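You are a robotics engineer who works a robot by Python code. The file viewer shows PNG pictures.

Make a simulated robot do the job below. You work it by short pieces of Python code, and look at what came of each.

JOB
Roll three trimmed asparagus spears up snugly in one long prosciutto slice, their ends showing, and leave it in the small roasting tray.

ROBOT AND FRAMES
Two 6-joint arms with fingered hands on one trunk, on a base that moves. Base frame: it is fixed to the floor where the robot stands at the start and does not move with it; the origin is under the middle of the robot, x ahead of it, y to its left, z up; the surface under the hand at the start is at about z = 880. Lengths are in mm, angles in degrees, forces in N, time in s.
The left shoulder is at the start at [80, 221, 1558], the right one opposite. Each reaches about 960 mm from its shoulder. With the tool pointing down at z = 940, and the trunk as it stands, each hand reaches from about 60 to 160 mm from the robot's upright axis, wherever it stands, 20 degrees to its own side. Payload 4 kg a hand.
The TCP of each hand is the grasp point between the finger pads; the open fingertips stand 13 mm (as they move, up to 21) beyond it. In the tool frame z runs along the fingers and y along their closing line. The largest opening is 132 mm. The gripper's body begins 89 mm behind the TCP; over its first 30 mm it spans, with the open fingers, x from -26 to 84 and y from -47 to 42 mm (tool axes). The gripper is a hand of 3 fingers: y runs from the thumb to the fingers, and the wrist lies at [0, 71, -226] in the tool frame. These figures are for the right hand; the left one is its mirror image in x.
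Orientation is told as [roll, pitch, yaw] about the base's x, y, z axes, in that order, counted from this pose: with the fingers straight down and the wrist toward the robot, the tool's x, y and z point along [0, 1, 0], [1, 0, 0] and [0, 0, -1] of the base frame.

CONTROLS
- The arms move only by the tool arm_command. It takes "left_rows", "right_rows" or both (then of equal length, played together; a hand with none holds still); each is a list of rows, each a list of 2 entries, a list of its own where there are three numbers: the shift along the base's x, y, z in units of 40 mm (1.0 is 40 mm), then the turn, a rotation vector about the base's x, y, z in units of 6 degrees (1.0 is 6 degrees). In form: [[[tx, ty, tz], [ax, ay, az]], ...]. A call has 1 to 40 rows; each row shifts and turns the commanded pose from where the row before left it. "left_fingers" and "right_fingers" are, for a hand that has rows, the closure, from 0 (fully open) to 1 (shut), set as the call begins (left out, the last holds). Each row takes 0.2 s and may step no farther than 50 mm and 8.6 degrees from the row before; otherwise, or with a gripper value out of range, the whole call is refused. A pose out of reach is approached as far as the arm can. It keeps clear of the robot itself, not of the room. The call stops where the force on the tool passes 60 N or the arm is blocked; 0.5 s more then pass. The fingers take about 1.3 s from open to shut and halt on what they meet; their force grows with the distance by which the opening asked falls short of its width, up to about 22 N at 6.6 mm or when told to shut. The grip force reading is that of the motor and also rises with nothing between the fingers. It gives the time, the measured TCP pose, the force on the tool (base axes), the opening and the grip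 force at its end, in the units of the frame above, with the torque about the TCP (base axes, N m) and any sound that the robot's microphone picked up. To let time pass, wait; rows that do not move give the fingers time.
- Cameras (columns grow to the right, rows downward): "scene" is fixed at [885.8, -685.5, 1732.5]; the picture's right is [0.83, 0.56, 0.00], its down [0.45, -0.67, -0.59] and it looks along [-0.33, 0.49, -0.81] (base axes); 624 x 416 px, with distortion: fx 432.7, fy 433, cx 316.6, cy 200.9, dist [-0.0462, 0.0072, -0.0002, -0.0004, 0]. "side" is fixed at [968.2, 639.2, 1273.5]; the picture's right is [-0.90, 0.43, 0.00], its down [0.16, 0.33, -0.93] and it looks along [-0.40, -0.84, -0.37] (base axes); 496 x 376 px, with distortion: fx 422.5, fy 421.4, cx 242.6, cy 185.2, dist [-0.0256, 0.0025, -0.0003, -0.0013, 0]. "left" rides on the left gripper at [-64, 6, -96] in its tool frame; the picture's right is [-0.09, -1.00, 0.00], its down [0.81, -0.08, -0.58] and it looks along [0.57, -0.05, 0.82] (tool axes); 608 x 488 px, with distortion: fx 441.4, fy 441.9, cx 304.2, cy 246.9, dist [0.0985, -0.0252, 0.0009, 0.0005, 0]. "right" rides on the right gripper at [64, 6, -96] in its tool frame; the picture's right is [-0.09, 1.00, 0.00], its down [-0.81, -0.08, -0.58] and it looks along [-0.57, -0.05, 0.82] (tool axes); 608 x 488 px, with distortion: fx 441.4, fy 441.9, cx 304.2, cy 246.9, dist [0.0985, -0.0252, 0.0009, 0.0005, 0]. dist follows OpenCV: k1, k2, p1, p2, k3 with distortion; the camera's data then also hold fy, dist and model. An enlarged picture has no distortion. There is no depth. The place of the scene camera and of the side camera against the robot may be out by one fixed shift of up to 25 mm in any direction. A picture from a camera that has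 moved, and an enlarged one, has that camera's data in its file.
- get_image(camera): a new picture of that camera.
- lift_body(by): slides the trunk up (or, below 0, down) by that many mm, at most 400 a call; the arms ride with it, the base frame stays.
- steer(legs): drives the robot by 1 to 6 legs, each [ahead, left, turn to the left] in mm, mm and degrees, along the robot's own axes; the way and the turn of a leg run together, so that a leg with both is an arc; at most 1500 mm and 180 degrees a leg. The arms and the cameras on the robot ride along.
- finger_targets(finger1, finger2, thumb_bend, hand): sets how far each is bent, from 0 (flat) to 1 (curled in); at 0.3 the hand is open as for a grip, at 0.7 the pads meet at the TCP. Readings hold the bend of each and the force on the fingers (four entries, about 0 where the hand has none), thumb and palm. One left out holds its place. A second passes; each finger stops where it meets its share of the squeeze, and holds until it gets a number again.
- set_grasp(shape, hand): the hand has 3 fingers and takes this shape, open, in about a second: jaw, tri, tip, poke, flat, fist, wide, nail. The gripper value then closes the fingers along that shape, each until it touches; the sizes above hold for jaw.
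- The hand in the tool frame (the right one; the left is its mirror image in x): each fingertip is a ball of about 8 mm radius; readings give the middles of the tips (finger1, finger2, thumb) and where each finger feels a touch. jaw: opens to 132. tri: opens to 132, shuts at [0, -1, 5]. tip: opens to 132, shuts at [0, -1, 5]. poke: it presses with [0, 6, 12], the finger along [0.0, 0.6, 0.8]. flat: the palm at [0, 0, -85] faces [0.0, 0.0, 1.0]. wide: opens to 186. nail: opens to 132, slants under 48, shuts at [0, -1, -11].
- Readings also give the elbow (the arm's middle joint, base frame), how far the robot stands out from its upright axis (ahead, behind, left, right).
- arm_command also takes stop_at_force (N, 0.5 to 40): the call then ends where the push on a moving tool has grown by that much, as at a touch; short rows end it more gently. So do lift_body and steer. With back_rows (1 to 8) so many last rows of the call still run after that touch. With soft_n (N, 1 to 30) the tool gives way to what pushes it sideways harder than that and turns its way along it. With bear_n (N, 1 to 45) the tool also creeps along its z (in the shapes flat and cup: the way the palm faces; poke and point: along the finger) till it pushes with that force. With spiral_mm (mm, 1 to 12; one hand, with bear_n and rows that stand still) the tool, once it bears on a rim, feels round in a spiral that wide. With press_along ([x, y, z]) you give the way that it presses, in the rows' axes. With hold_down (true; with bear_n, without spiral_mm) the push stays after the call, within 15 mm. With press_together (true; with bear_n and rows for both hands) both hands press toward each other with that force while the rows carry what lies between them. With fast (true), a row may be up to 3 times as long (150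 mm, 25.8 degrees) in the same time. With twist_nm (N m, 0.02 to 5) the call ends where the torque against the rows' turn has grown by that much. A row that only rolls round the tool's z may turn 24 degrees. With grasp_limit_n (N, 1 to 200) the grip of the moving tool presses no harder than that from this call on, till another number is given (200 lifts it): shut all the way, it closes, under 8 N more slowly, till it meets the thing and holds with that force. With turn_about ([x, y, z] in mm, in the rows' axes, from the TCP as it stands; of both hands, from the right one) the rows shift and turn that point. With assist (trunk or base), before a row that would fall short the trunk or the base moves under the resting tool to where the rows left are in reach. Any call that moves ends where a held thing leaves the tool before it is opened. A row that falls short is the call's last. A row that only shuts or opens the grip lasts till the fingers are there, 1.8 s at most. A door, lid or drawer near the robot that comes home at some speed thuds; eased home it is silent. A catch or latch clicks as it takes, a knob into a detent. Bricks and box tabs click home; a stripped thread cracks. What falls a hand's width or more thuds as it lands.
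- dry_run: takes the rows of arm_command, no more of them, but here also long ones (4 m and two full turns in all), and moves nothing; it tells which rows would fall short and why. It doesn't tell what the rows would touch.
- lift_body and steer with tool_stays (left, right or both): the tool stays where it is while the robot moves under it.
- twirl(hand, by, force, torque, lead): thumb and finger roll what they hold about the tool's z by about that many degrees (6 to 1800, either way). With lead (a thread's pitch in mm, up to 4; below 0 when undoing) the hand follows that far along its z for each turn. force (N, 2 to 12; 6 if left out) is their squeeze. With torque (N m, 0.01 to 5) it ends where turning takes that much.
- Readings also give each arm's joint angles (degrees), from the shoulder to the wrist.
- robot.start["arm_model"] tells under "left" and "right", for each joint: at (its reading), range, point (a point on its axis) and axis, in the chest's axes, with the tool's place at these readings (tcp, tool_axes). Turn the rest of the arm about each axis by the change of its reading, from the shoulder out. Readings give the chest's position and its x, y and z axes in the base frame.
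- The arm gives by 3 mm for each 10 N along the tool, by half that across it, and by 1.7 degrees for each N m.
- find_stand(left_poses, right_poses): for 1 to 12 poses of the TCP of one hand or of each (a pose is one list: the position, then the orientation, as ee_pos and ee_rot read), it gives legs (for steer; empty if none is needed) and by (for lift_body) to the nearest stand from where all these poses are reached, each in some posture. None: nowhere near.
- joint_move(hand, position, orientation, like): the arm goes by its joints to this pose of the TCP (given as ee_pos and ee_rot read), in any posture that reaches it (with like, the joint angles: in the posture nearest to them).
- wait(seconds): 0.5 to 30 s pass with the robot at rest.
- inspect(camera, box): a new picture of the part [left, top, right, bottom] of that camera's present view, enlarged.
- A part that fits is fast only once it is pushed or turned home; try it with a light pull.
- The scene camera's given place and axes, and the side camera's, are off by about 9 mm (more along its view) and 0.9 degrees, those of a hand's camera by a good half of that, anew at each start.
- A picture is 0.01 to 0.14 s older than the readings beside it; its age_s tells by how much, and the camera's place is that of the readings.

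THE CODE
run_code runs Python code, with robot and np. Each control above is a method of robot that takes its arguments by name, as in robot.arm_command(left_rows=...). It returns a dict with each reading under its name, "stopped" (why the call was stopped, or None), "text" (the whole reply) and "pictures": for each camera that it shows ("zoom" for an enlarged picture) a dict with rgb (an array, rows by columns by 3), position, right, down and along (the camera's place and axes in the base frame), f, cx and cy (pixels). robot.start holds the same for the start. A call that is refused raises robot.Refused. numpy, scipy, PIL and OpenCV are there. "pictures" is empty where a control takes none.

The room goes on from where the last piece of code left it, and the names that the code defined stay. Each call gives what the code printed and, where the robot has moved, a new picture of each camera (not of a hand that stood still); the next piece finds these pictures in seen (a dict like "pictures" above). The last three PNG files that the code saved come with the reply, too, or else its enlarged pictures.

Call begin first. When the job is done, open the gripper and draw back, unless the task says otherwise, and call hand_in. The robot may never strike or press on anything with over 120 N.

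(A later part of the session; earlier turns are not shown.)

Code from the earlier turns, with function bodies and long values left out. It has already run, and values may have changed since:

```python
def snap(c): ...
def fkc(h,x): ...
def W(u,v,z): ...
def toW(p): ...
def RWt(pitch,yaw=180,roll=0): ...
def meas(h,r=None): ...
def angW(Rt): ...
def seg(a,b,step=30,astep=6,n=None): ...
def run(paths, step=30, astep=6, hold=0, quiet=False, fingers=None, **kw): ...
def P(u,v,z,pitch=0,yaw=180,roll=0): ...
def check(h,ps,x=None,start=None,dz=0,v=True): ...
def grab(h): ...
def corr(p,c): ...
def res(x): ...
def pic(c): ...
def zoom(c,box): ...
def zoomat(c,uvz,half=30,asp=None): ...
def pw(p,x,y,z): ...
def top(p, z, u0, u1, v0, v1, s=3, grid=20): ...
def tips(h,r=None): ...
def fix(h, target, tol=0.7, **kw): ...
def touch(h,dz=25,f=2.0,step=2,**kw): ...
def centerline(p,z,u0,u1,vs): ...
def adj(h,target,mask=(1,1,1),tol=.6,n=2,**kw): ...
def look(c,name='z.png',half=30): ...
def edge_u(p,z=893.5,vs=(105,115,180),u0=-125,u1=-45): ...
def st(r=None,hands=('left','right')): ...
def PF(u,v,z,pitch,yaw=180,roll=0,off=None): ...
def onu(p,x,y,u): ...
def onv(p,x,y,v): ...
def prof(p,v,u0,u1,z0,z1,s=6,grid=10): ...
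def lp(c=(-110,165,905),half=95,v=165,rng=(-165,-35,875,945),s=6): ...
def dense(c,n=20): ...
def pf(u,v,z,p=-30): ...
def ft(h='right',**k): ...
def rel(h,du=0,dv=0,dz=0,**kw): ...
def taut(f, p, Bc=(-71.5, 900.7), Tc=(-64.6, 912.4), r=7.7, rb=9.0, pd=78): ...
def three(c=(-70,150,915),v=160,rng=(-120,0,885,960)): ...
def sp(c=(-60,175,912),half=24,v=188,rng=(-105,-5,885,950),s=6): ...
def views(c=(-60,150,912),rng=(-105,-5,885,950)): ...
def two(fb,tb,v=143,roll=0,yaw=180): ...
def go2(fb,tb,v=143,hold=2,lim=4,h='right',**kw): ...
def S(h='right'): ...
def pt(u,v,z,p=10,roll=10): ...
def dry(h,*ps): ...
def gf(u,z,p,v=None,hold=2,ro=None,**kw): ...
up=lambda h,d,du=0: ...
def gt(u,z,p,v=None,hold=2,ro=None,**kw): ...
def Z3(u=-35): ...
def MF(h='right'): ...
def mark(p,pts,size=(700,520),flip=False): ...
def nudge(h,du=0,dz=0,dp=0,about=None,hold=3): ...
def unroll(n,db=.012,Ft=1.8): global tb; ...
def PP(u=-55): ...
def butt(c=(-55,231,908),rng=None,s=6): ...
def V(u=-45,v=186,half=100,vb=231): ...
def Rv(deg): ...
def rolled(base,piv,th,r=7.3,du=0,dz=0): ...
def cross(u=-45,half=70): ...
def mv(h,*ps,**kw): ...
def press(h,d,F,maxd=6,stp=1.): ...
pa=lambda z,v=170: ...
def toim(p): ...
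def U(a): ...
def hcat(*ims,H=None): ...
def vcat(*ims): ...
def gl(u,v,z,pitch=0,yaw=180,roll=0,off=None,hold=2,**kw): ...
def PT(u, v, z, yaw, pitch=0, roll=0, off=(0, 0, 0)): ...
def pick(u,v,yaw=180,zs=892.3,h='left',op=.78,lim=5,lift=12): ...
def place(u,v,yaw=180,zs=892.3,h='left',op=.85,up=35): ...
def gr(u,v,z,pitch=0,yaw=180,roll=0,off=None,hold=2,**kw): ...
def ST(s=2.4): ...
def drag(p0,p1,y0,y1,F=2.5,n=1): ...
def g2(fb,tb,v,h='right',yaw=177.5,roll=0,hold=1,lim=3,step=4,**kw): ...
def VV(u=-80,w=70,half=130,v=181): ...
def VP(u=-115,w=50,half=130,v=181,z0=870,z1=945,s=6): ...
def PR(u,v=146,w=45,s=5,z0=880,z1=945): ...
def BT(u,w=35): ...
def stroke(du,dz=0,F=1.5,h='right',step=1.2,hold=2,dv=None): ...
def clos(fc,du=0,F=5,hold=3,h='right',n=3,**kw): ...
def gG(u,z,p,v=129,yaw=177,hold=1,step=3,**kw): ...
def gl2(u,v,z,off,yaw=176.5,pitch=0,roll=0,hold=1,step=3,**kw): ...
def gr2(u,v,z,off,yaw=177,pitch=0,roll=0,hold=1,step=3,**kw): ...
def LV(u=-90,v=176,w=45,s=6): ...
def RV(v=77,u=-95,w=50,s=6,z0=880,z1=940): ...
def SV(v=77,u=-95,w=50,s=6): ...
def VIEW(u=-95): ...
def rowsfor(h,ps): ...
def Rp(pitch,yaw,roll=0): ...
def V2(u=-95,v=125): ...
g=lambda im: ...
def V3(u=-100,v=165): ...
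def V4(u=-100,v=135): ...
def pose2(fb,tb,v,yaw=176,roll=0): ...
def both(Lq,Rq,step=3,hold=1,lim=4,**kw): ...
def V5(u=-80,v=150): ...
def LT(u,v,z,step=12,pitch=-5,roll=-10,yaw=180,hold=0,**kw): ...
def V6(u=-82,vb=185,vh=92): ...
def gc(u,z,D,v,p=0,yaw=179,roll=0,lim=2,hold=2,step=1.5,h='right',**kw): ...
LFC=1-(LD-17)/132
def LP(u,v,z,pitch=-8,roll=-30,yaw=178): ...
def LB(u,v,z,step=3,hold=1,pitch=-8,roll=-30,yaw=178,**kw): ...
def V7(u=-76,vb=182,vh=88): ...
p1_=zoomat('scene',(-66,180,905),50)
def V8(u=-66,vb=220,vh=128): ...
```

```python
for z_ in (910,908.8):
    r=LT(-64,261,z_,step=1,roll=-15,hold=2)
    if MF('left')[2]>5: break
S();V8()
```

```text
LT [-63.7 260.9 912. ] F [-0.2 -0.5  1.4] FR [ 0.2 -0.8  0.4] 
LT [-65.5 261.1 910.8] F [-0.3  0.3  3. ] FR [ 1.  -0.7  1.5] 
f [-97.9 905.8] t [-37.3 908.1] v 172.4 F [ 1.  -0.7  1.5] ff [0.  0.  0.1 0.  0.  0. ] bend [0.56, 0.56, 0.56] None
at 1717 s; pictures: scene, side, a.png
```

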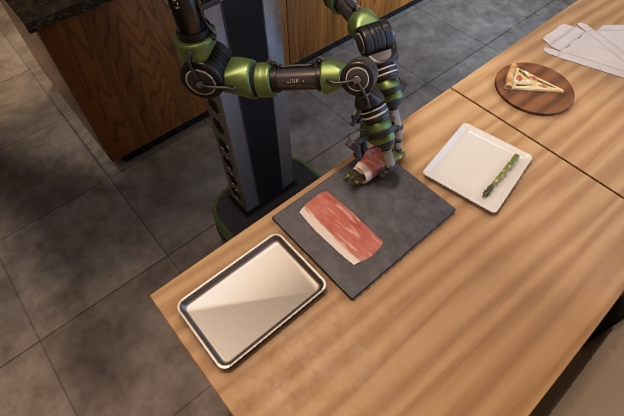

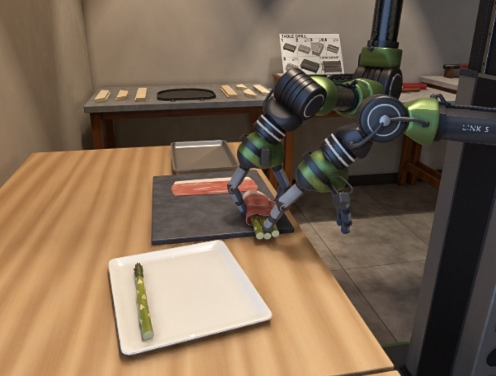

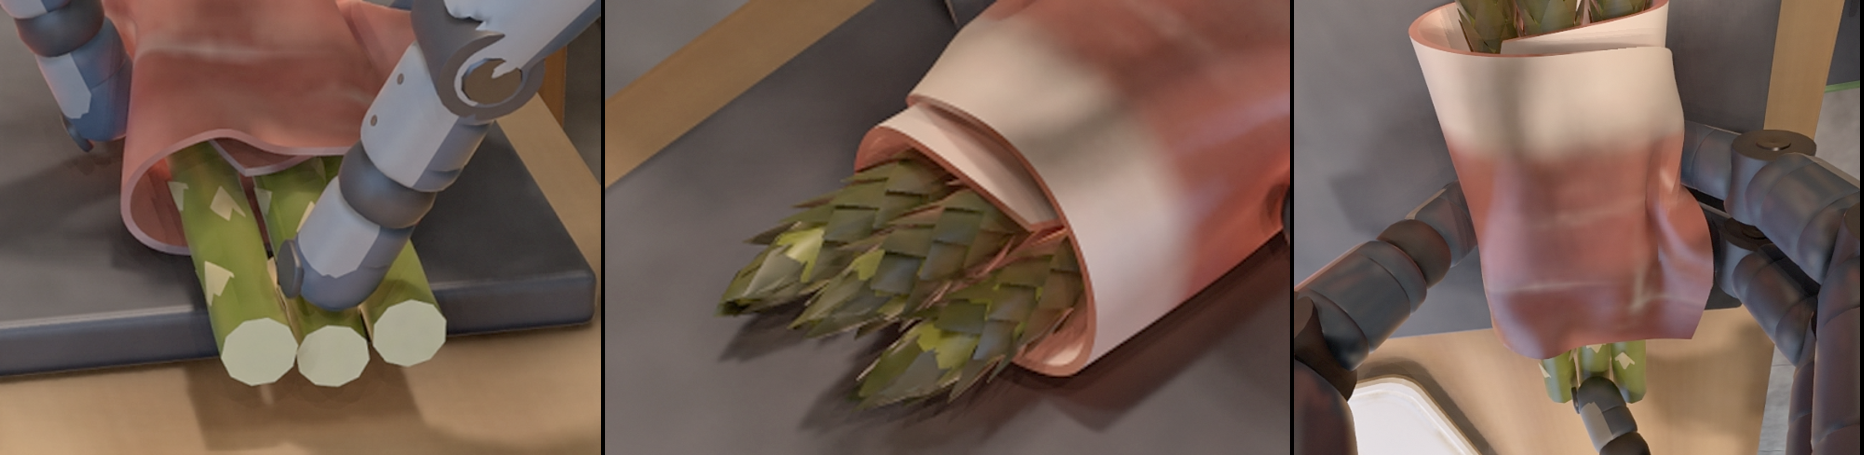

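```python
r=g2((-98.5,903.5),(-33.5,905.5),173.5,yaw=178,hold=3,lim=2,step=2)
LT(-65,261,908.8,step=1,roll=-15,hold=2)
V8()
hcat(prof(zoomat('side',(-64,268,902),14),268,-95,-35,880,925,s=10),prof(zoomat('scene',(-75,100,905),14),100,-110,-40,880,930,s=9),H=450).save('b.png')
```

```text
f [-99.4 902.8] t [-34.1 904.1] v 172.5 p -2 F [ 0. -0.  0.] ff [0.  0.  0.1] 
LT [-66.8 260.8 910. ] F [0.1 1.3 0.4] FR [0.5 0.4 0.1]
at 1718 s; pictures: scene, side, a.png, b.png
```

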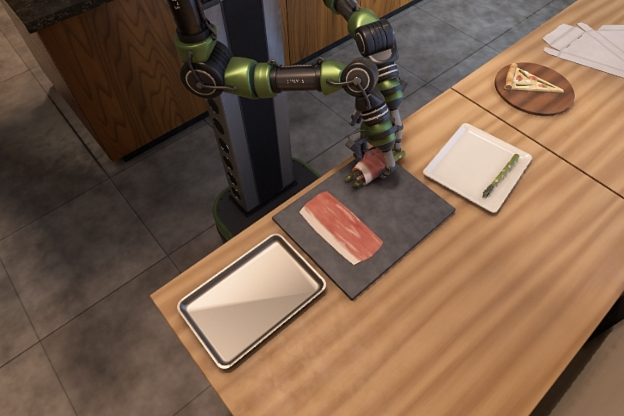

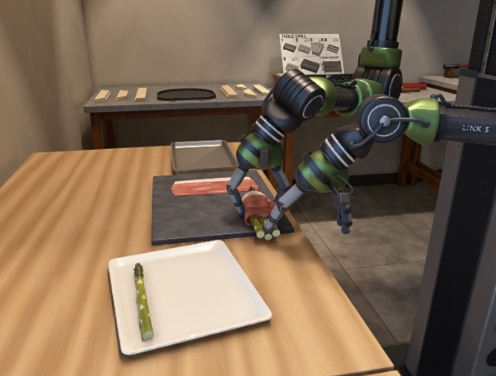

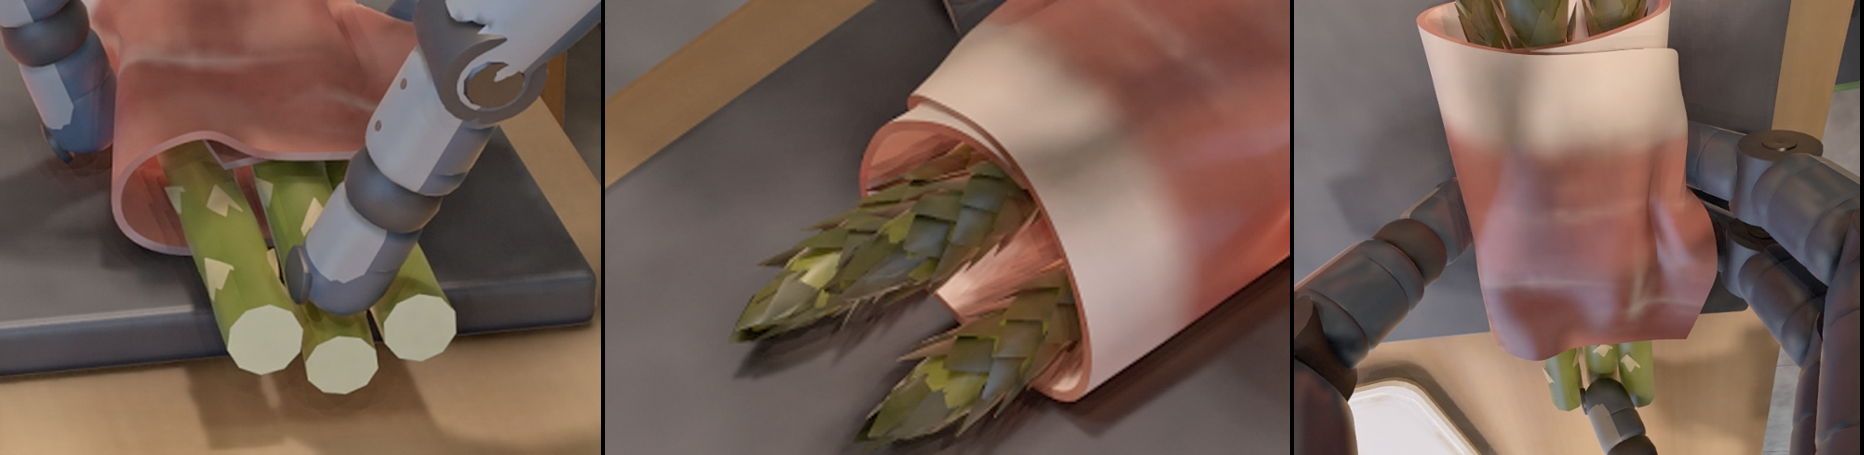

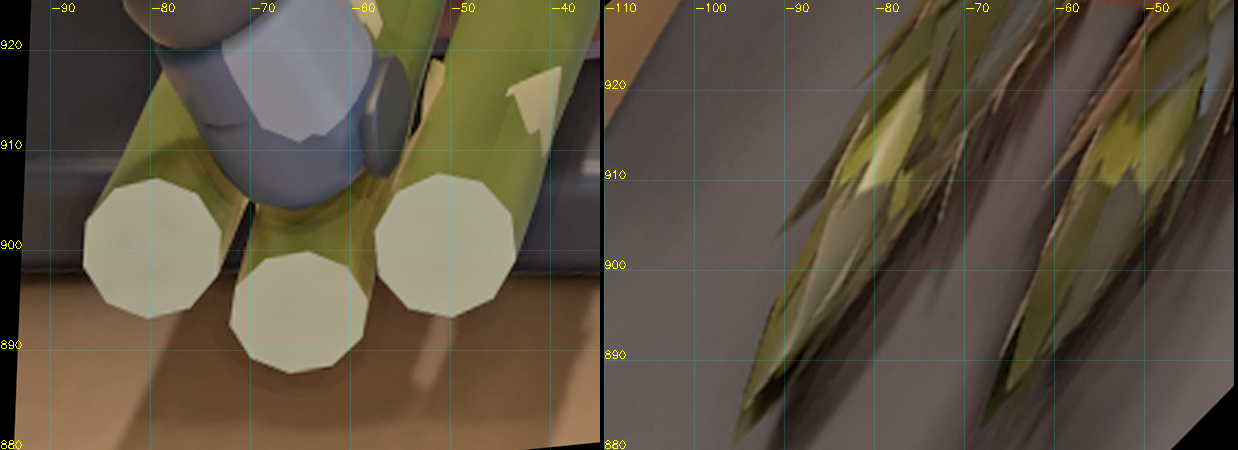

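```python
for fb,tb in [((-98,903),(-39,905)),((-97.5,903),(-44,906.5))]:
    r=g2(fb,tb,173.5,yaw=178,hold=2,lim=2,step=2)
LT(-65,261,914,step=2,roll=-15,hold=1)
r=g2((-97.5,903),(-47,907.5),173.5,yaw=178,hold=2,lim=2,step=2)
LT(-65,264,940,step=8,roll=-15,hold=0)
for fb,tb in [((-97,903.3),(-51,909)),((-96.5,903.6),(-54,910.5))]:
    r=g2(fb,tb,173.5,yaw=178,hold=3,lim=2,step=2)
LT(-75,310,950,step=15,roll=-20,hold=0)
V8()
hcat(prof(snap('left'),218,-120,-30,880,945,s=7),prof(zoomat('side',(-72,220,910),22),220,-120,-30,880,945,s=7),H=455).save('b.png')
```

```text
f [-100.1  902.1] t [-41.9 904. ] v 171.1 p -2 F [ 0.8 -0.4  0.7] ff [0.1 0.  0. ] 
f [-99.6 901.3] t [-44.2 904.9] v 174.2 p -4 F [-0.1 -0.4  0.9] ff [0.  0.1 0. ] 
LT [-65.6 260.3 912.2] F [0.6 0.4 0.5] FR [-0.3 -0.4  1. ] 
f [-100.7  903. ] t [-46.7 907.1] v 171.2 p -5 F [ 0.2 -0.4  0.3] ff [0. 0. 0.] 
LT [-66.5 262.8 940. ] F [-0.2  0.3  0.3] FR [1.2 0.  1.1] 
f [-100.7  902.8] t [-47.5 908.9] v 173.6 p -7 F [ 0.2  0.2 -0.6] ff [0. 0. 0.] 
f [-101.7  903.3] t [-49.3 910.7] v 172.9 p -9 F [ 0.5 -0.1 -0.5] ff [0.  0.1 0.1] 
LT [-74.9 307.9 949.8] F [ 0.1 -0.6  0. ] FR [-0.3  0.4  0.2]
at 1727 s; pictures: scene, right, left, side, a.png, b.png
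```

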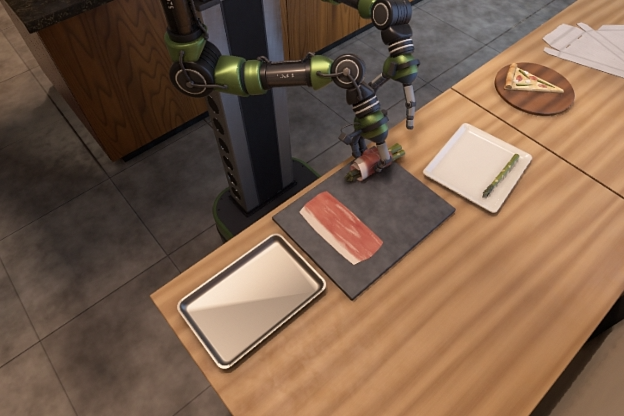

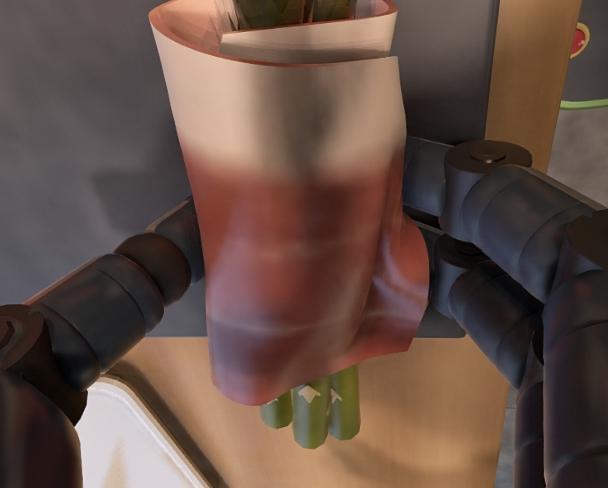

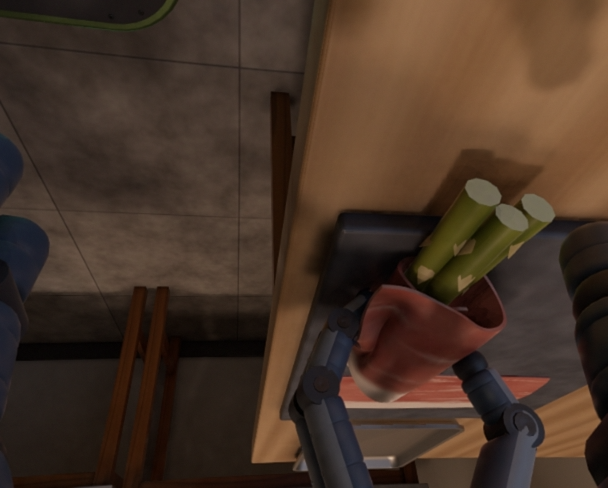

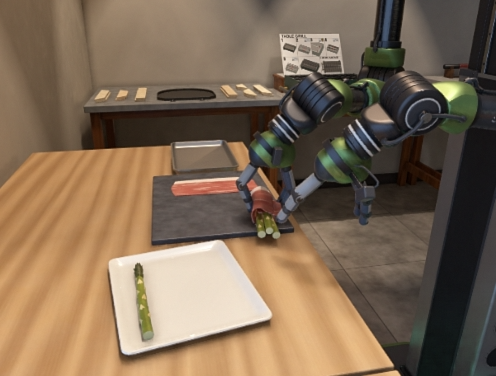

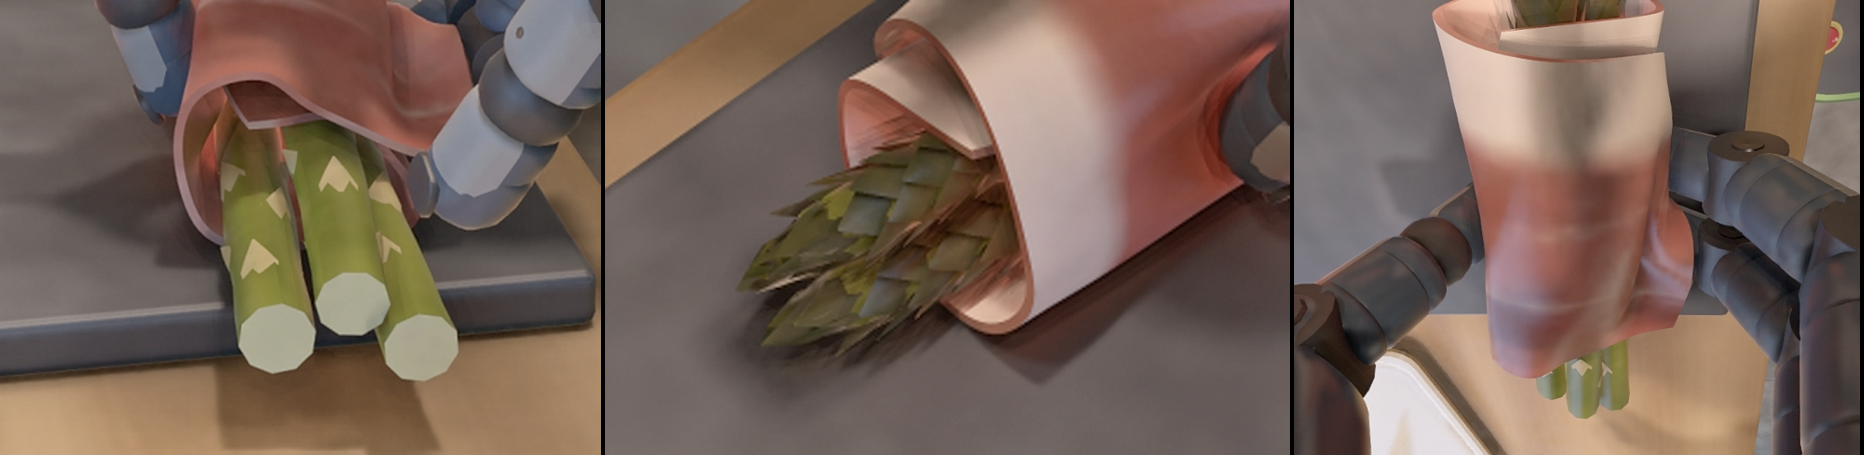

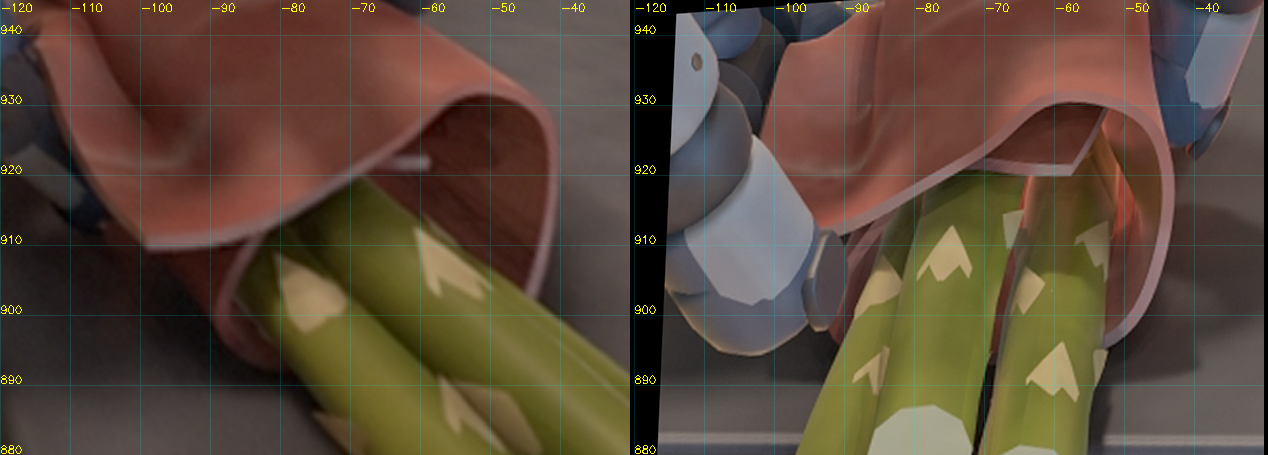

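```python
r=gc(-75.5,906,42,173.5,p=-6,yaw=178,lim=5,hold=5)
r=gc(-75.5,906,42,173.5,p=-6,yaw=176,lim=5,hold=3)
r=gc(-75.5,906,42,173.5,p=-6,yaw=178,lim=5,hold=3)
V8()
hcat(prof(snap('left'),218,-120,-30,880,945,s=7),prof(zoomat('side',(-72,220,910),22),220,-120,-30,880,945,s=7),H=455).save('b.png')
```

```text
f [-99.1 905.8] t [-56.1 912.3] v 174.6 D 43.5 F [0.3 0.6 2.7] g 5.5 
f [-97.3 905.1] t [-54.4 911.7] v 172.6 D 43.5 F [-0.   0.7  2.2] g 5.2 
f [-97.  904.8] t [-54.7 911.3] v 173.7 D 42.8 F [0.2 0.7 3.6] g 4.9
at 1731 s; pictures: scene, right, side, a.png, b.png
```

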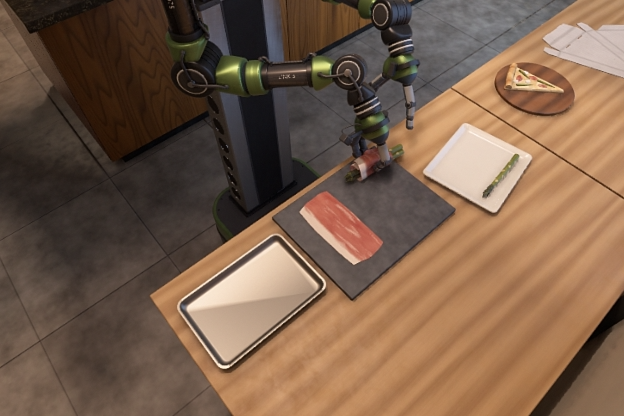

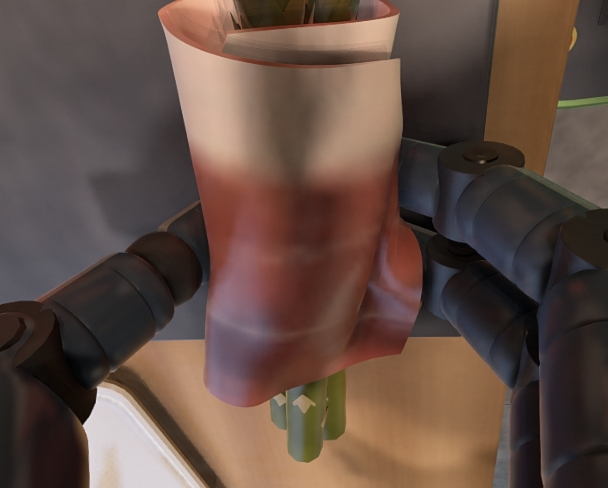

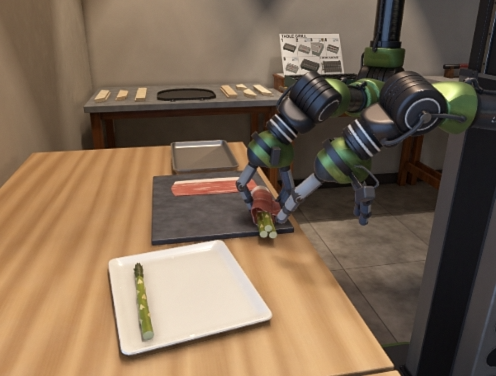

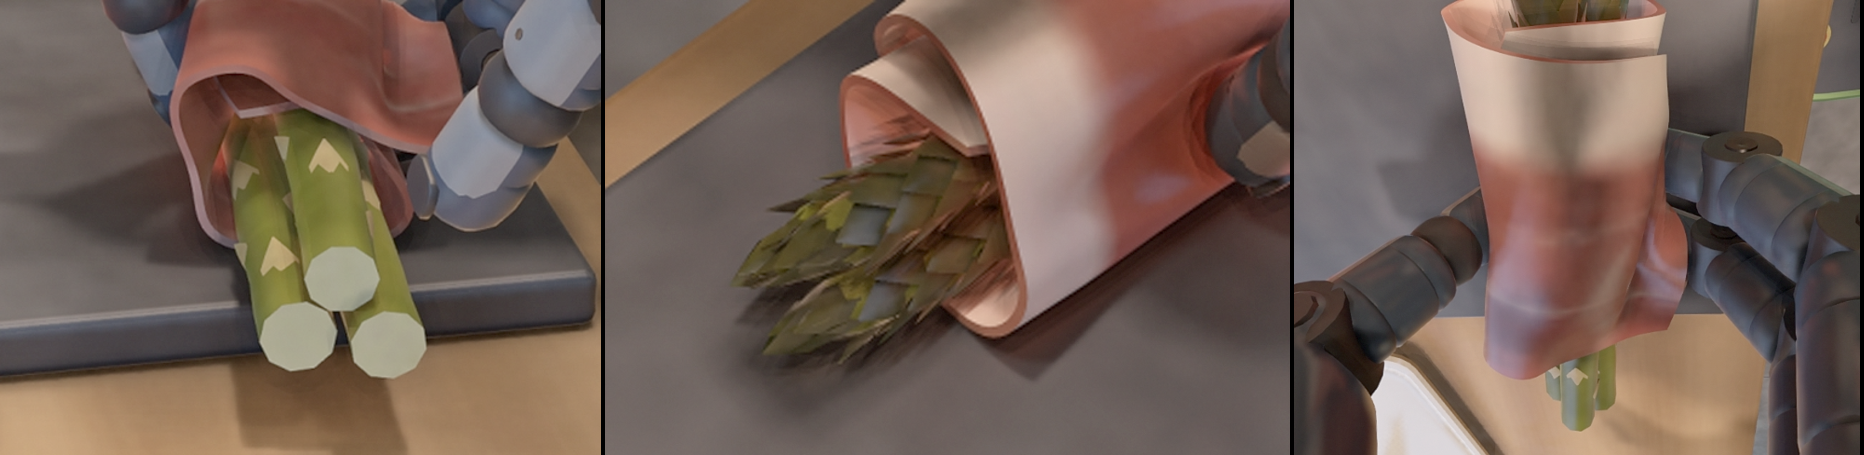

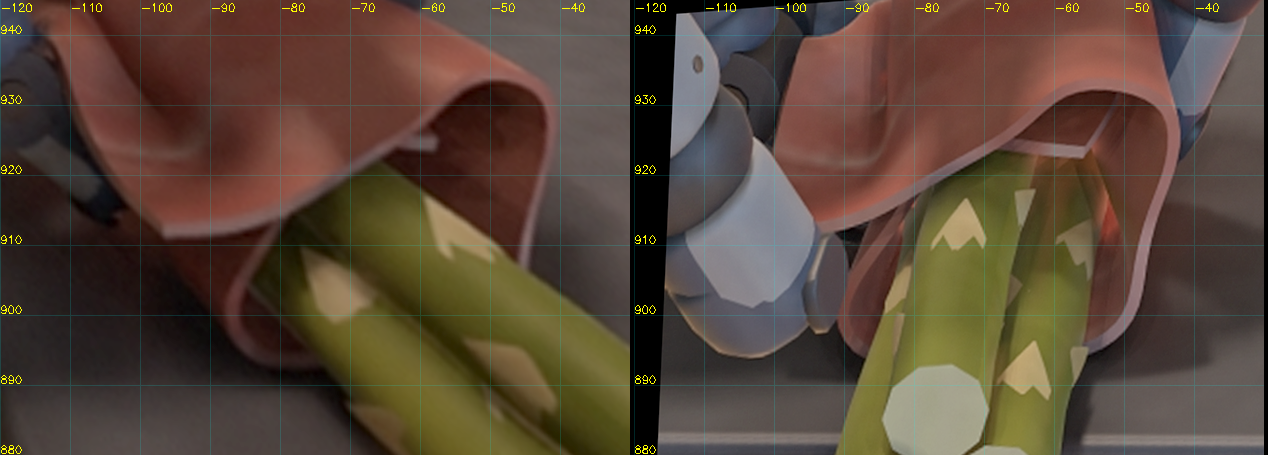

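```python
r=gc(-75.5,907.2,41,173.5,p=-7,yaw=178,lim=3.5,hold=1)
ps_=[LP(-30,255,955),LP(-28,205,940),LP(-31,201,913),LP(-42,201,915),LP(-66,200,931)]
print(robot.dry_run(left_rows=rowsfor('left',ps_))['text'][:120])
LB(-30,258,958,step=15,fingers=LFC,hold=0,roll=-25);LB(-27,208,942,step=12,hold=0);LB(-29,202,915,step=6,stop_at_force=5)
for q in [(-38,201,912),(-44,201,914),(-43,201,925),(-46,200,933)]:
    r=LB(*q,step=3,hold=1)
V7(u=-72,vb=220,vh=128)
```

```text
f [-97.  905.2] t [-54.8 912.1] v 173.4 D 42.8 F [0.7 1.1 3.2] g 3.6 
every row is in reach
left fingertips at the last pose, as now bent (base frame): [[475.0, 27.0, 908.0], [469.0, 7.0, 92
LB [-32.2 257.8 958.2] F [ 1.1  0.4 -0.5] FR [-1.1  0.   2.5] 
LB [-28.6 207.5 943.4] F [-0.4  1.   0.2] FR [-0.9  0.9  2.3] 
LB [-30.6 201.5 915.4] F [-0.1 -0.3  0. ] FR [-0.2  0.5  2. ] 
LB [-38. 199. 912.] F [ 0.4 -0.2 -0.9] FR [-0.5  0.3  2.1] 
LB [-45.4 199.4 914.8] F [-0.1  0.4 -0.1] FR [ 0.3 -0.1  1.9] 
LB [-44.4 200.4 926. ] F [ 0.2 -0.4  0.3] FR [-0.5  0.4  2.1] 
LB [-47.2 198.7 933.5] F [ 0.3 -0.7  0.1] FR [-1.1 -0.4  2.1]
at 1740 s; pictures: scene, left, side, a.png, b.png
```

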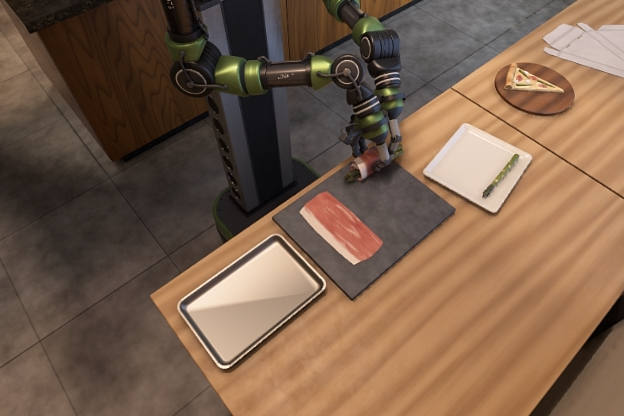

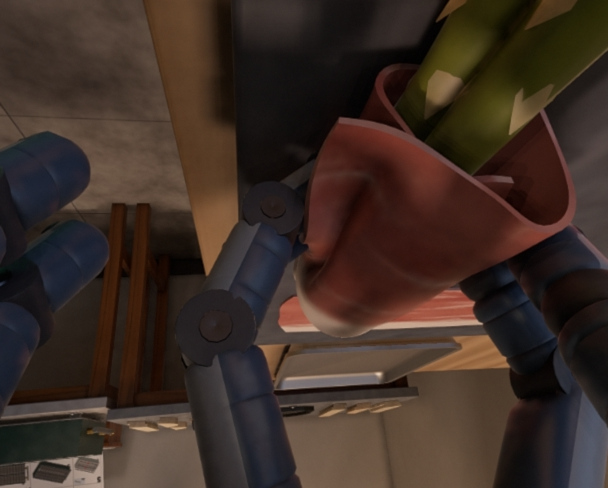

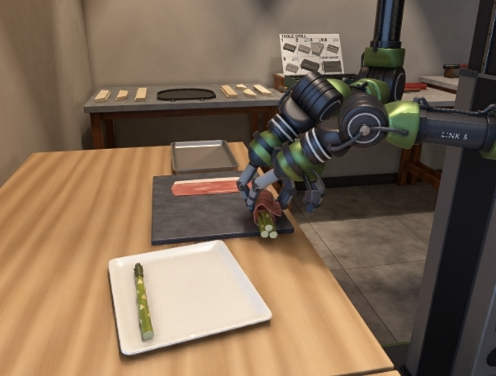

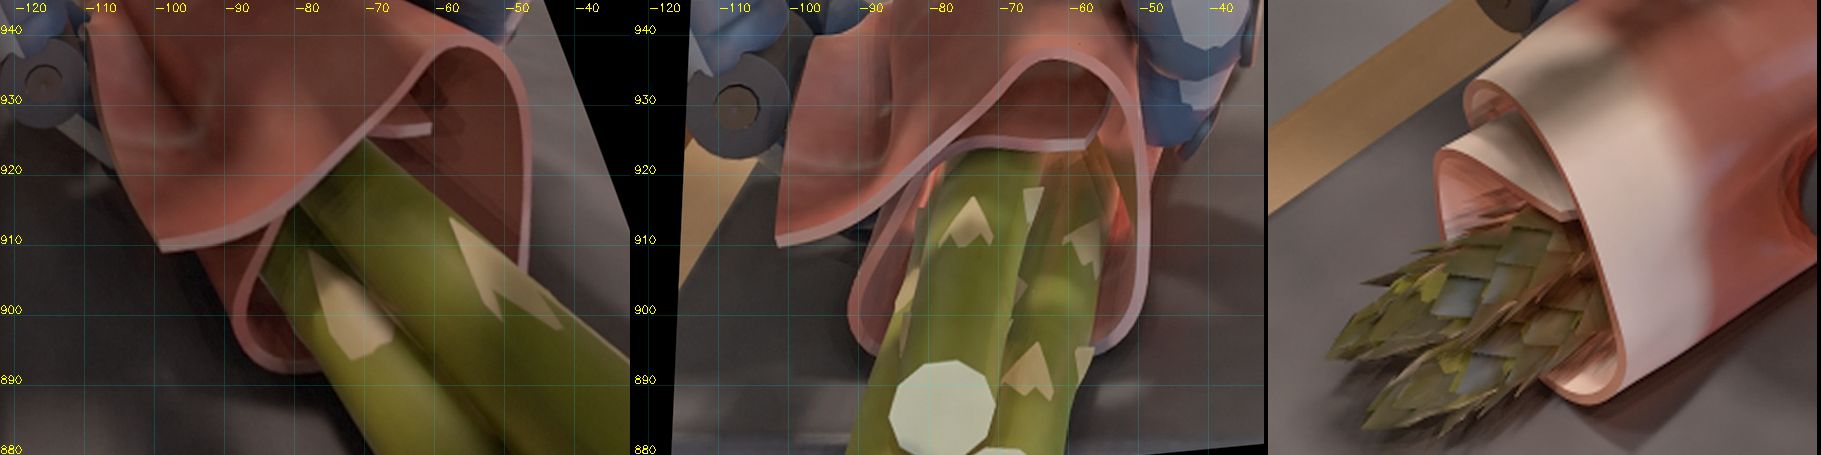

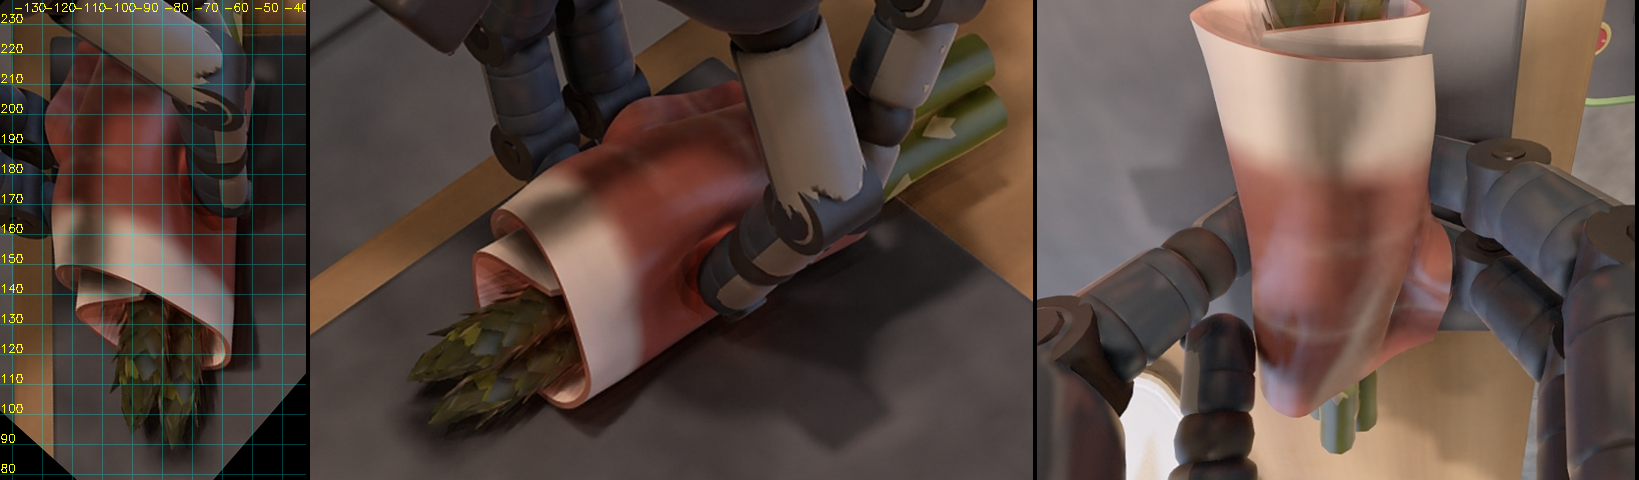

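```python
for q in [(-51,200.5,932.5),(-55.5,200.5,930.5),(-60.5,200.5,931.5),(-65.5,200.5,932.5)]:
    r=LB(*q,step=2,hold=2)
    if np.linalg.norm(MF('left'))>4: break
S();V7(u=-72,vb=220,vh=128)
```

```text
LB [-52.7 198.  932.1] F [0.1 0.2 0.1] FR [-0.1 -0.7  2.4] 
LB [-54.6 198.4 930.6] F [ 0.5  0.1 -0. ] FR [-0.5 -0.   1.9] 
LB [-59.9 198.8 931.6] F [ 0.3  0.  -0.2] FR [-1.  -0.3  1.7] 
LB [-66.  198.5 933.1] F [0.1 0.2 0.1] FR [ 1.1 -0.5  2.2] 
f [-98.8 904.3] t [-55.7 911.4] v 173.7 F [ 1.1 -0.5  2.2] ff [0. 0. 0. 0. 0. 0.] bend [0.61, 0.62, 0.62] None
at 1745 s; pictures: scene, left, side, a.png, b.png
```

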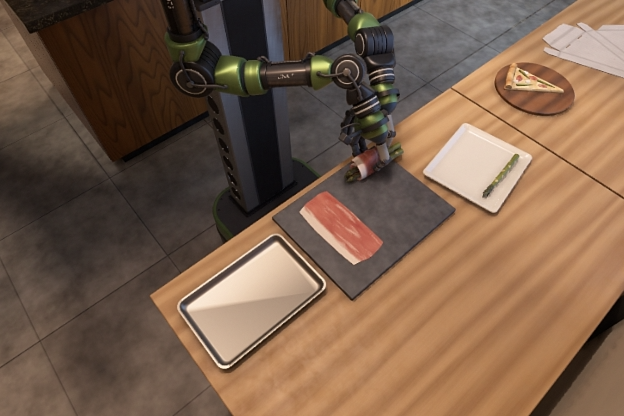

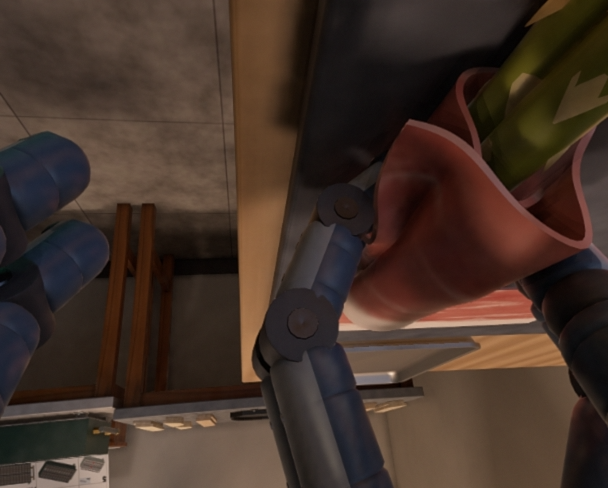

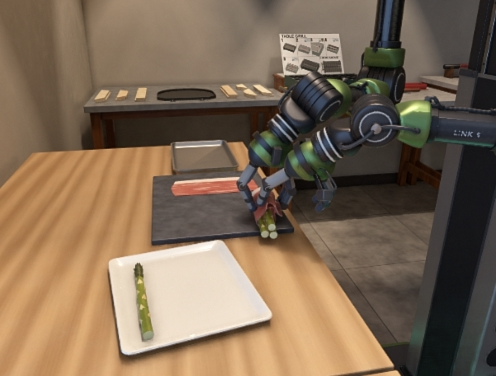

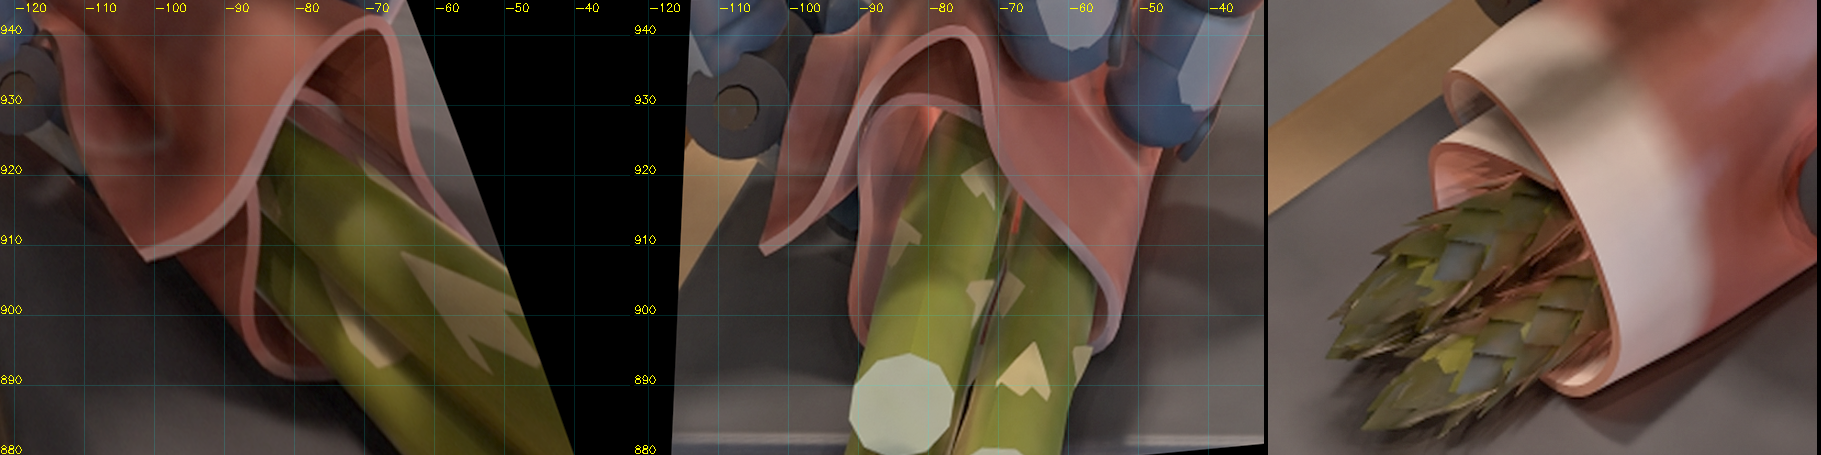

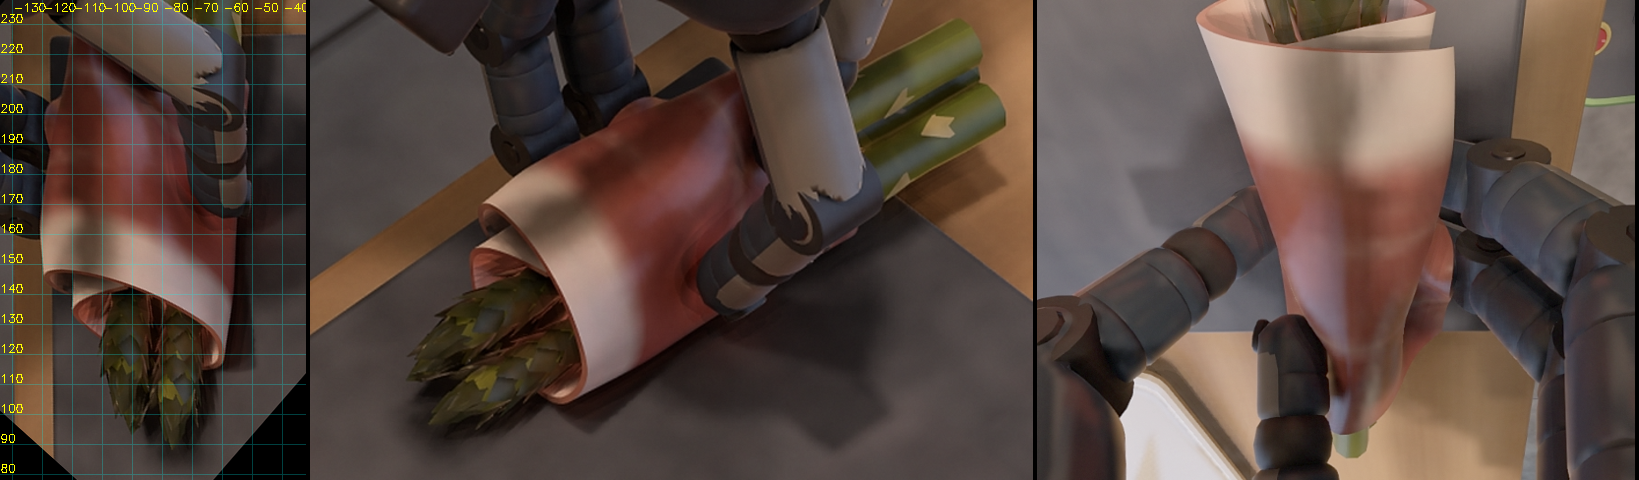

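```python
for q in [(-50,200,938),(-50,199,952),(-76,197,954),(-78,196.5,942),(-77,196.5,935.5)]:
    r=LB(*q,step=4,hold=1)
V7(u=-72,vb=220,vh=128)
```

```text
LB [-51.  198.8 937.7] F [ 0.3 -0.6 -1.3] FR [-0.2  0.4  1.5] 
LB [-50.5 197.7 951.3] F [-0.1 -0.1  0.7] FR [-0.3  0.2  2.1] 
LB [-76.  196.4 954.2] F [-0.5  0.2 -0.1] FR [1.1 0.2 2.5] 
LB [-78.4 194.8 942.3] F [ 1.1 -0.6  0.7] FR [ 0.4 -1.   1.9] 
LB [-79.3 195.2 937.1] F [ 1.  -0.3  1.4] FR [ 0.6 -0.   1.4]
at 1751 s; pictures: scene, left, side, a.png, b.png
```

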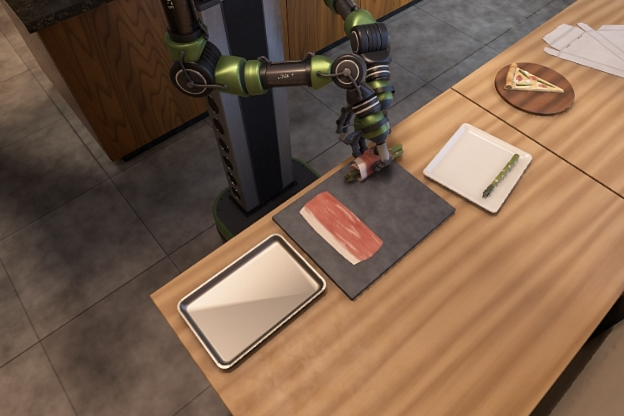

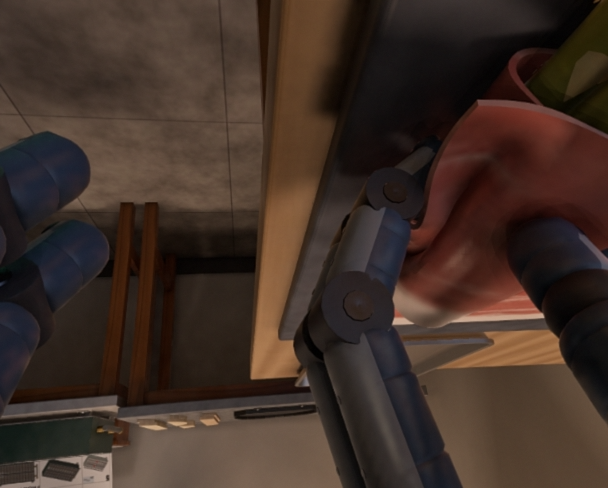

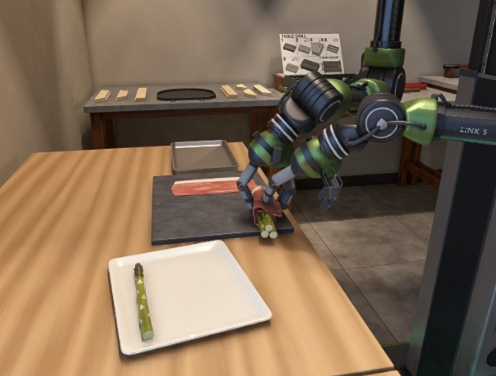

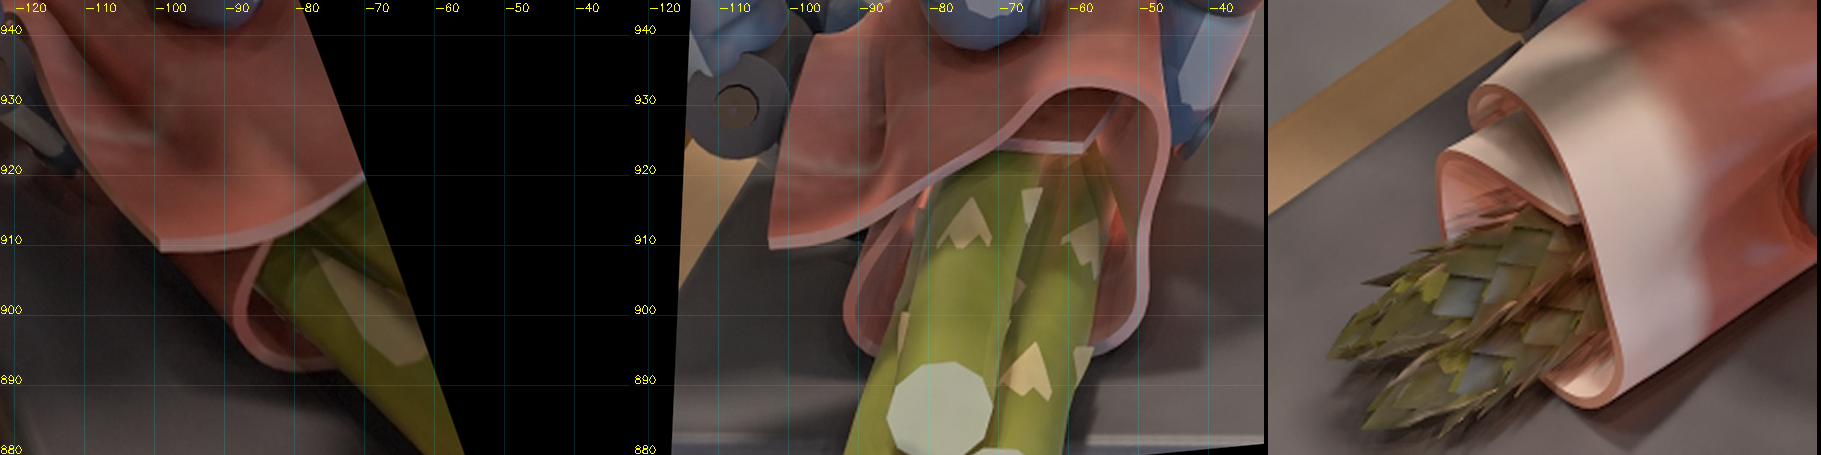

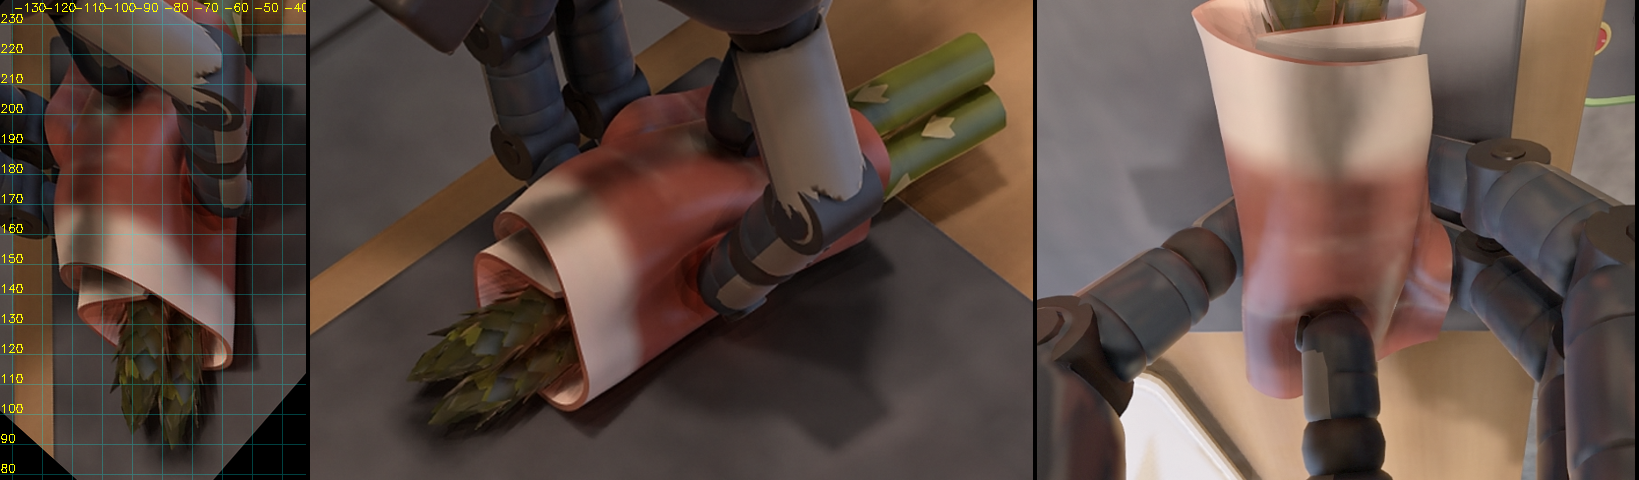

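```python
Tc=np.array([-71.3,914.2]);Rr_=19.5
for ph in (108,108,95,80,65,52,42):
    a_=np.radians(ph);q=Tc+Rr_*np.array([np.cos(a_),np.sin(a_)])
    r=LB(q[0]+1.2,196.5,q[1]-.8,step=1.5,hold=3)
    F_=MF('left');n_=F_[0]*np.cos(a_)+F_[2]*np.sin(a_)
    if n_<.5: Rr_-=.7
    if n_>2: Rr_+=.5
    if n_>5: break
S();V7(u=-72,vb=220,vh=128)
```

```text
LB [-76.6 194.1 931. ] F [-0.7  0.5  1.2] FR [0.4 0.6 1.9] 
LB [-76.7 194.  931. ] F [-0.2 -0.   1. ] FR [ 0.2 -0.   1.9] 
LB [-72.4 196.7 932.2] F [-0.2 -0.   1. ] FR [0.8 0.1 2.7] 
LB [-68.1 194.1 931.8] F [-0.5  0.2  0.2] FR [-0.2  0.8  2.2] 
LB [-61.8 193.7 929.3] F [-0.6 -0.1  0.3] FR [0.5 0.2 2.3] 
LB [-58.5 195.6 929.4] F [-0.7  0.3  1.4] FR [-0.2 -0.1  1.8] 
LB [-57.5 195.2 926.5] F [-0.6  0.2  2.2] FR [ 0.2 -0.1  2.3] 
f [-98.1 904.7] t [-55.7 911.5] v 173.7 F [ 0.2 -0.1  2.3] ff [0.1 0.1 0.  0.1 0.  0. ] bend [0.61, 0.62, 0.62] None
at 1760 s; pictures: scene, left, side, a.png, b.png
```

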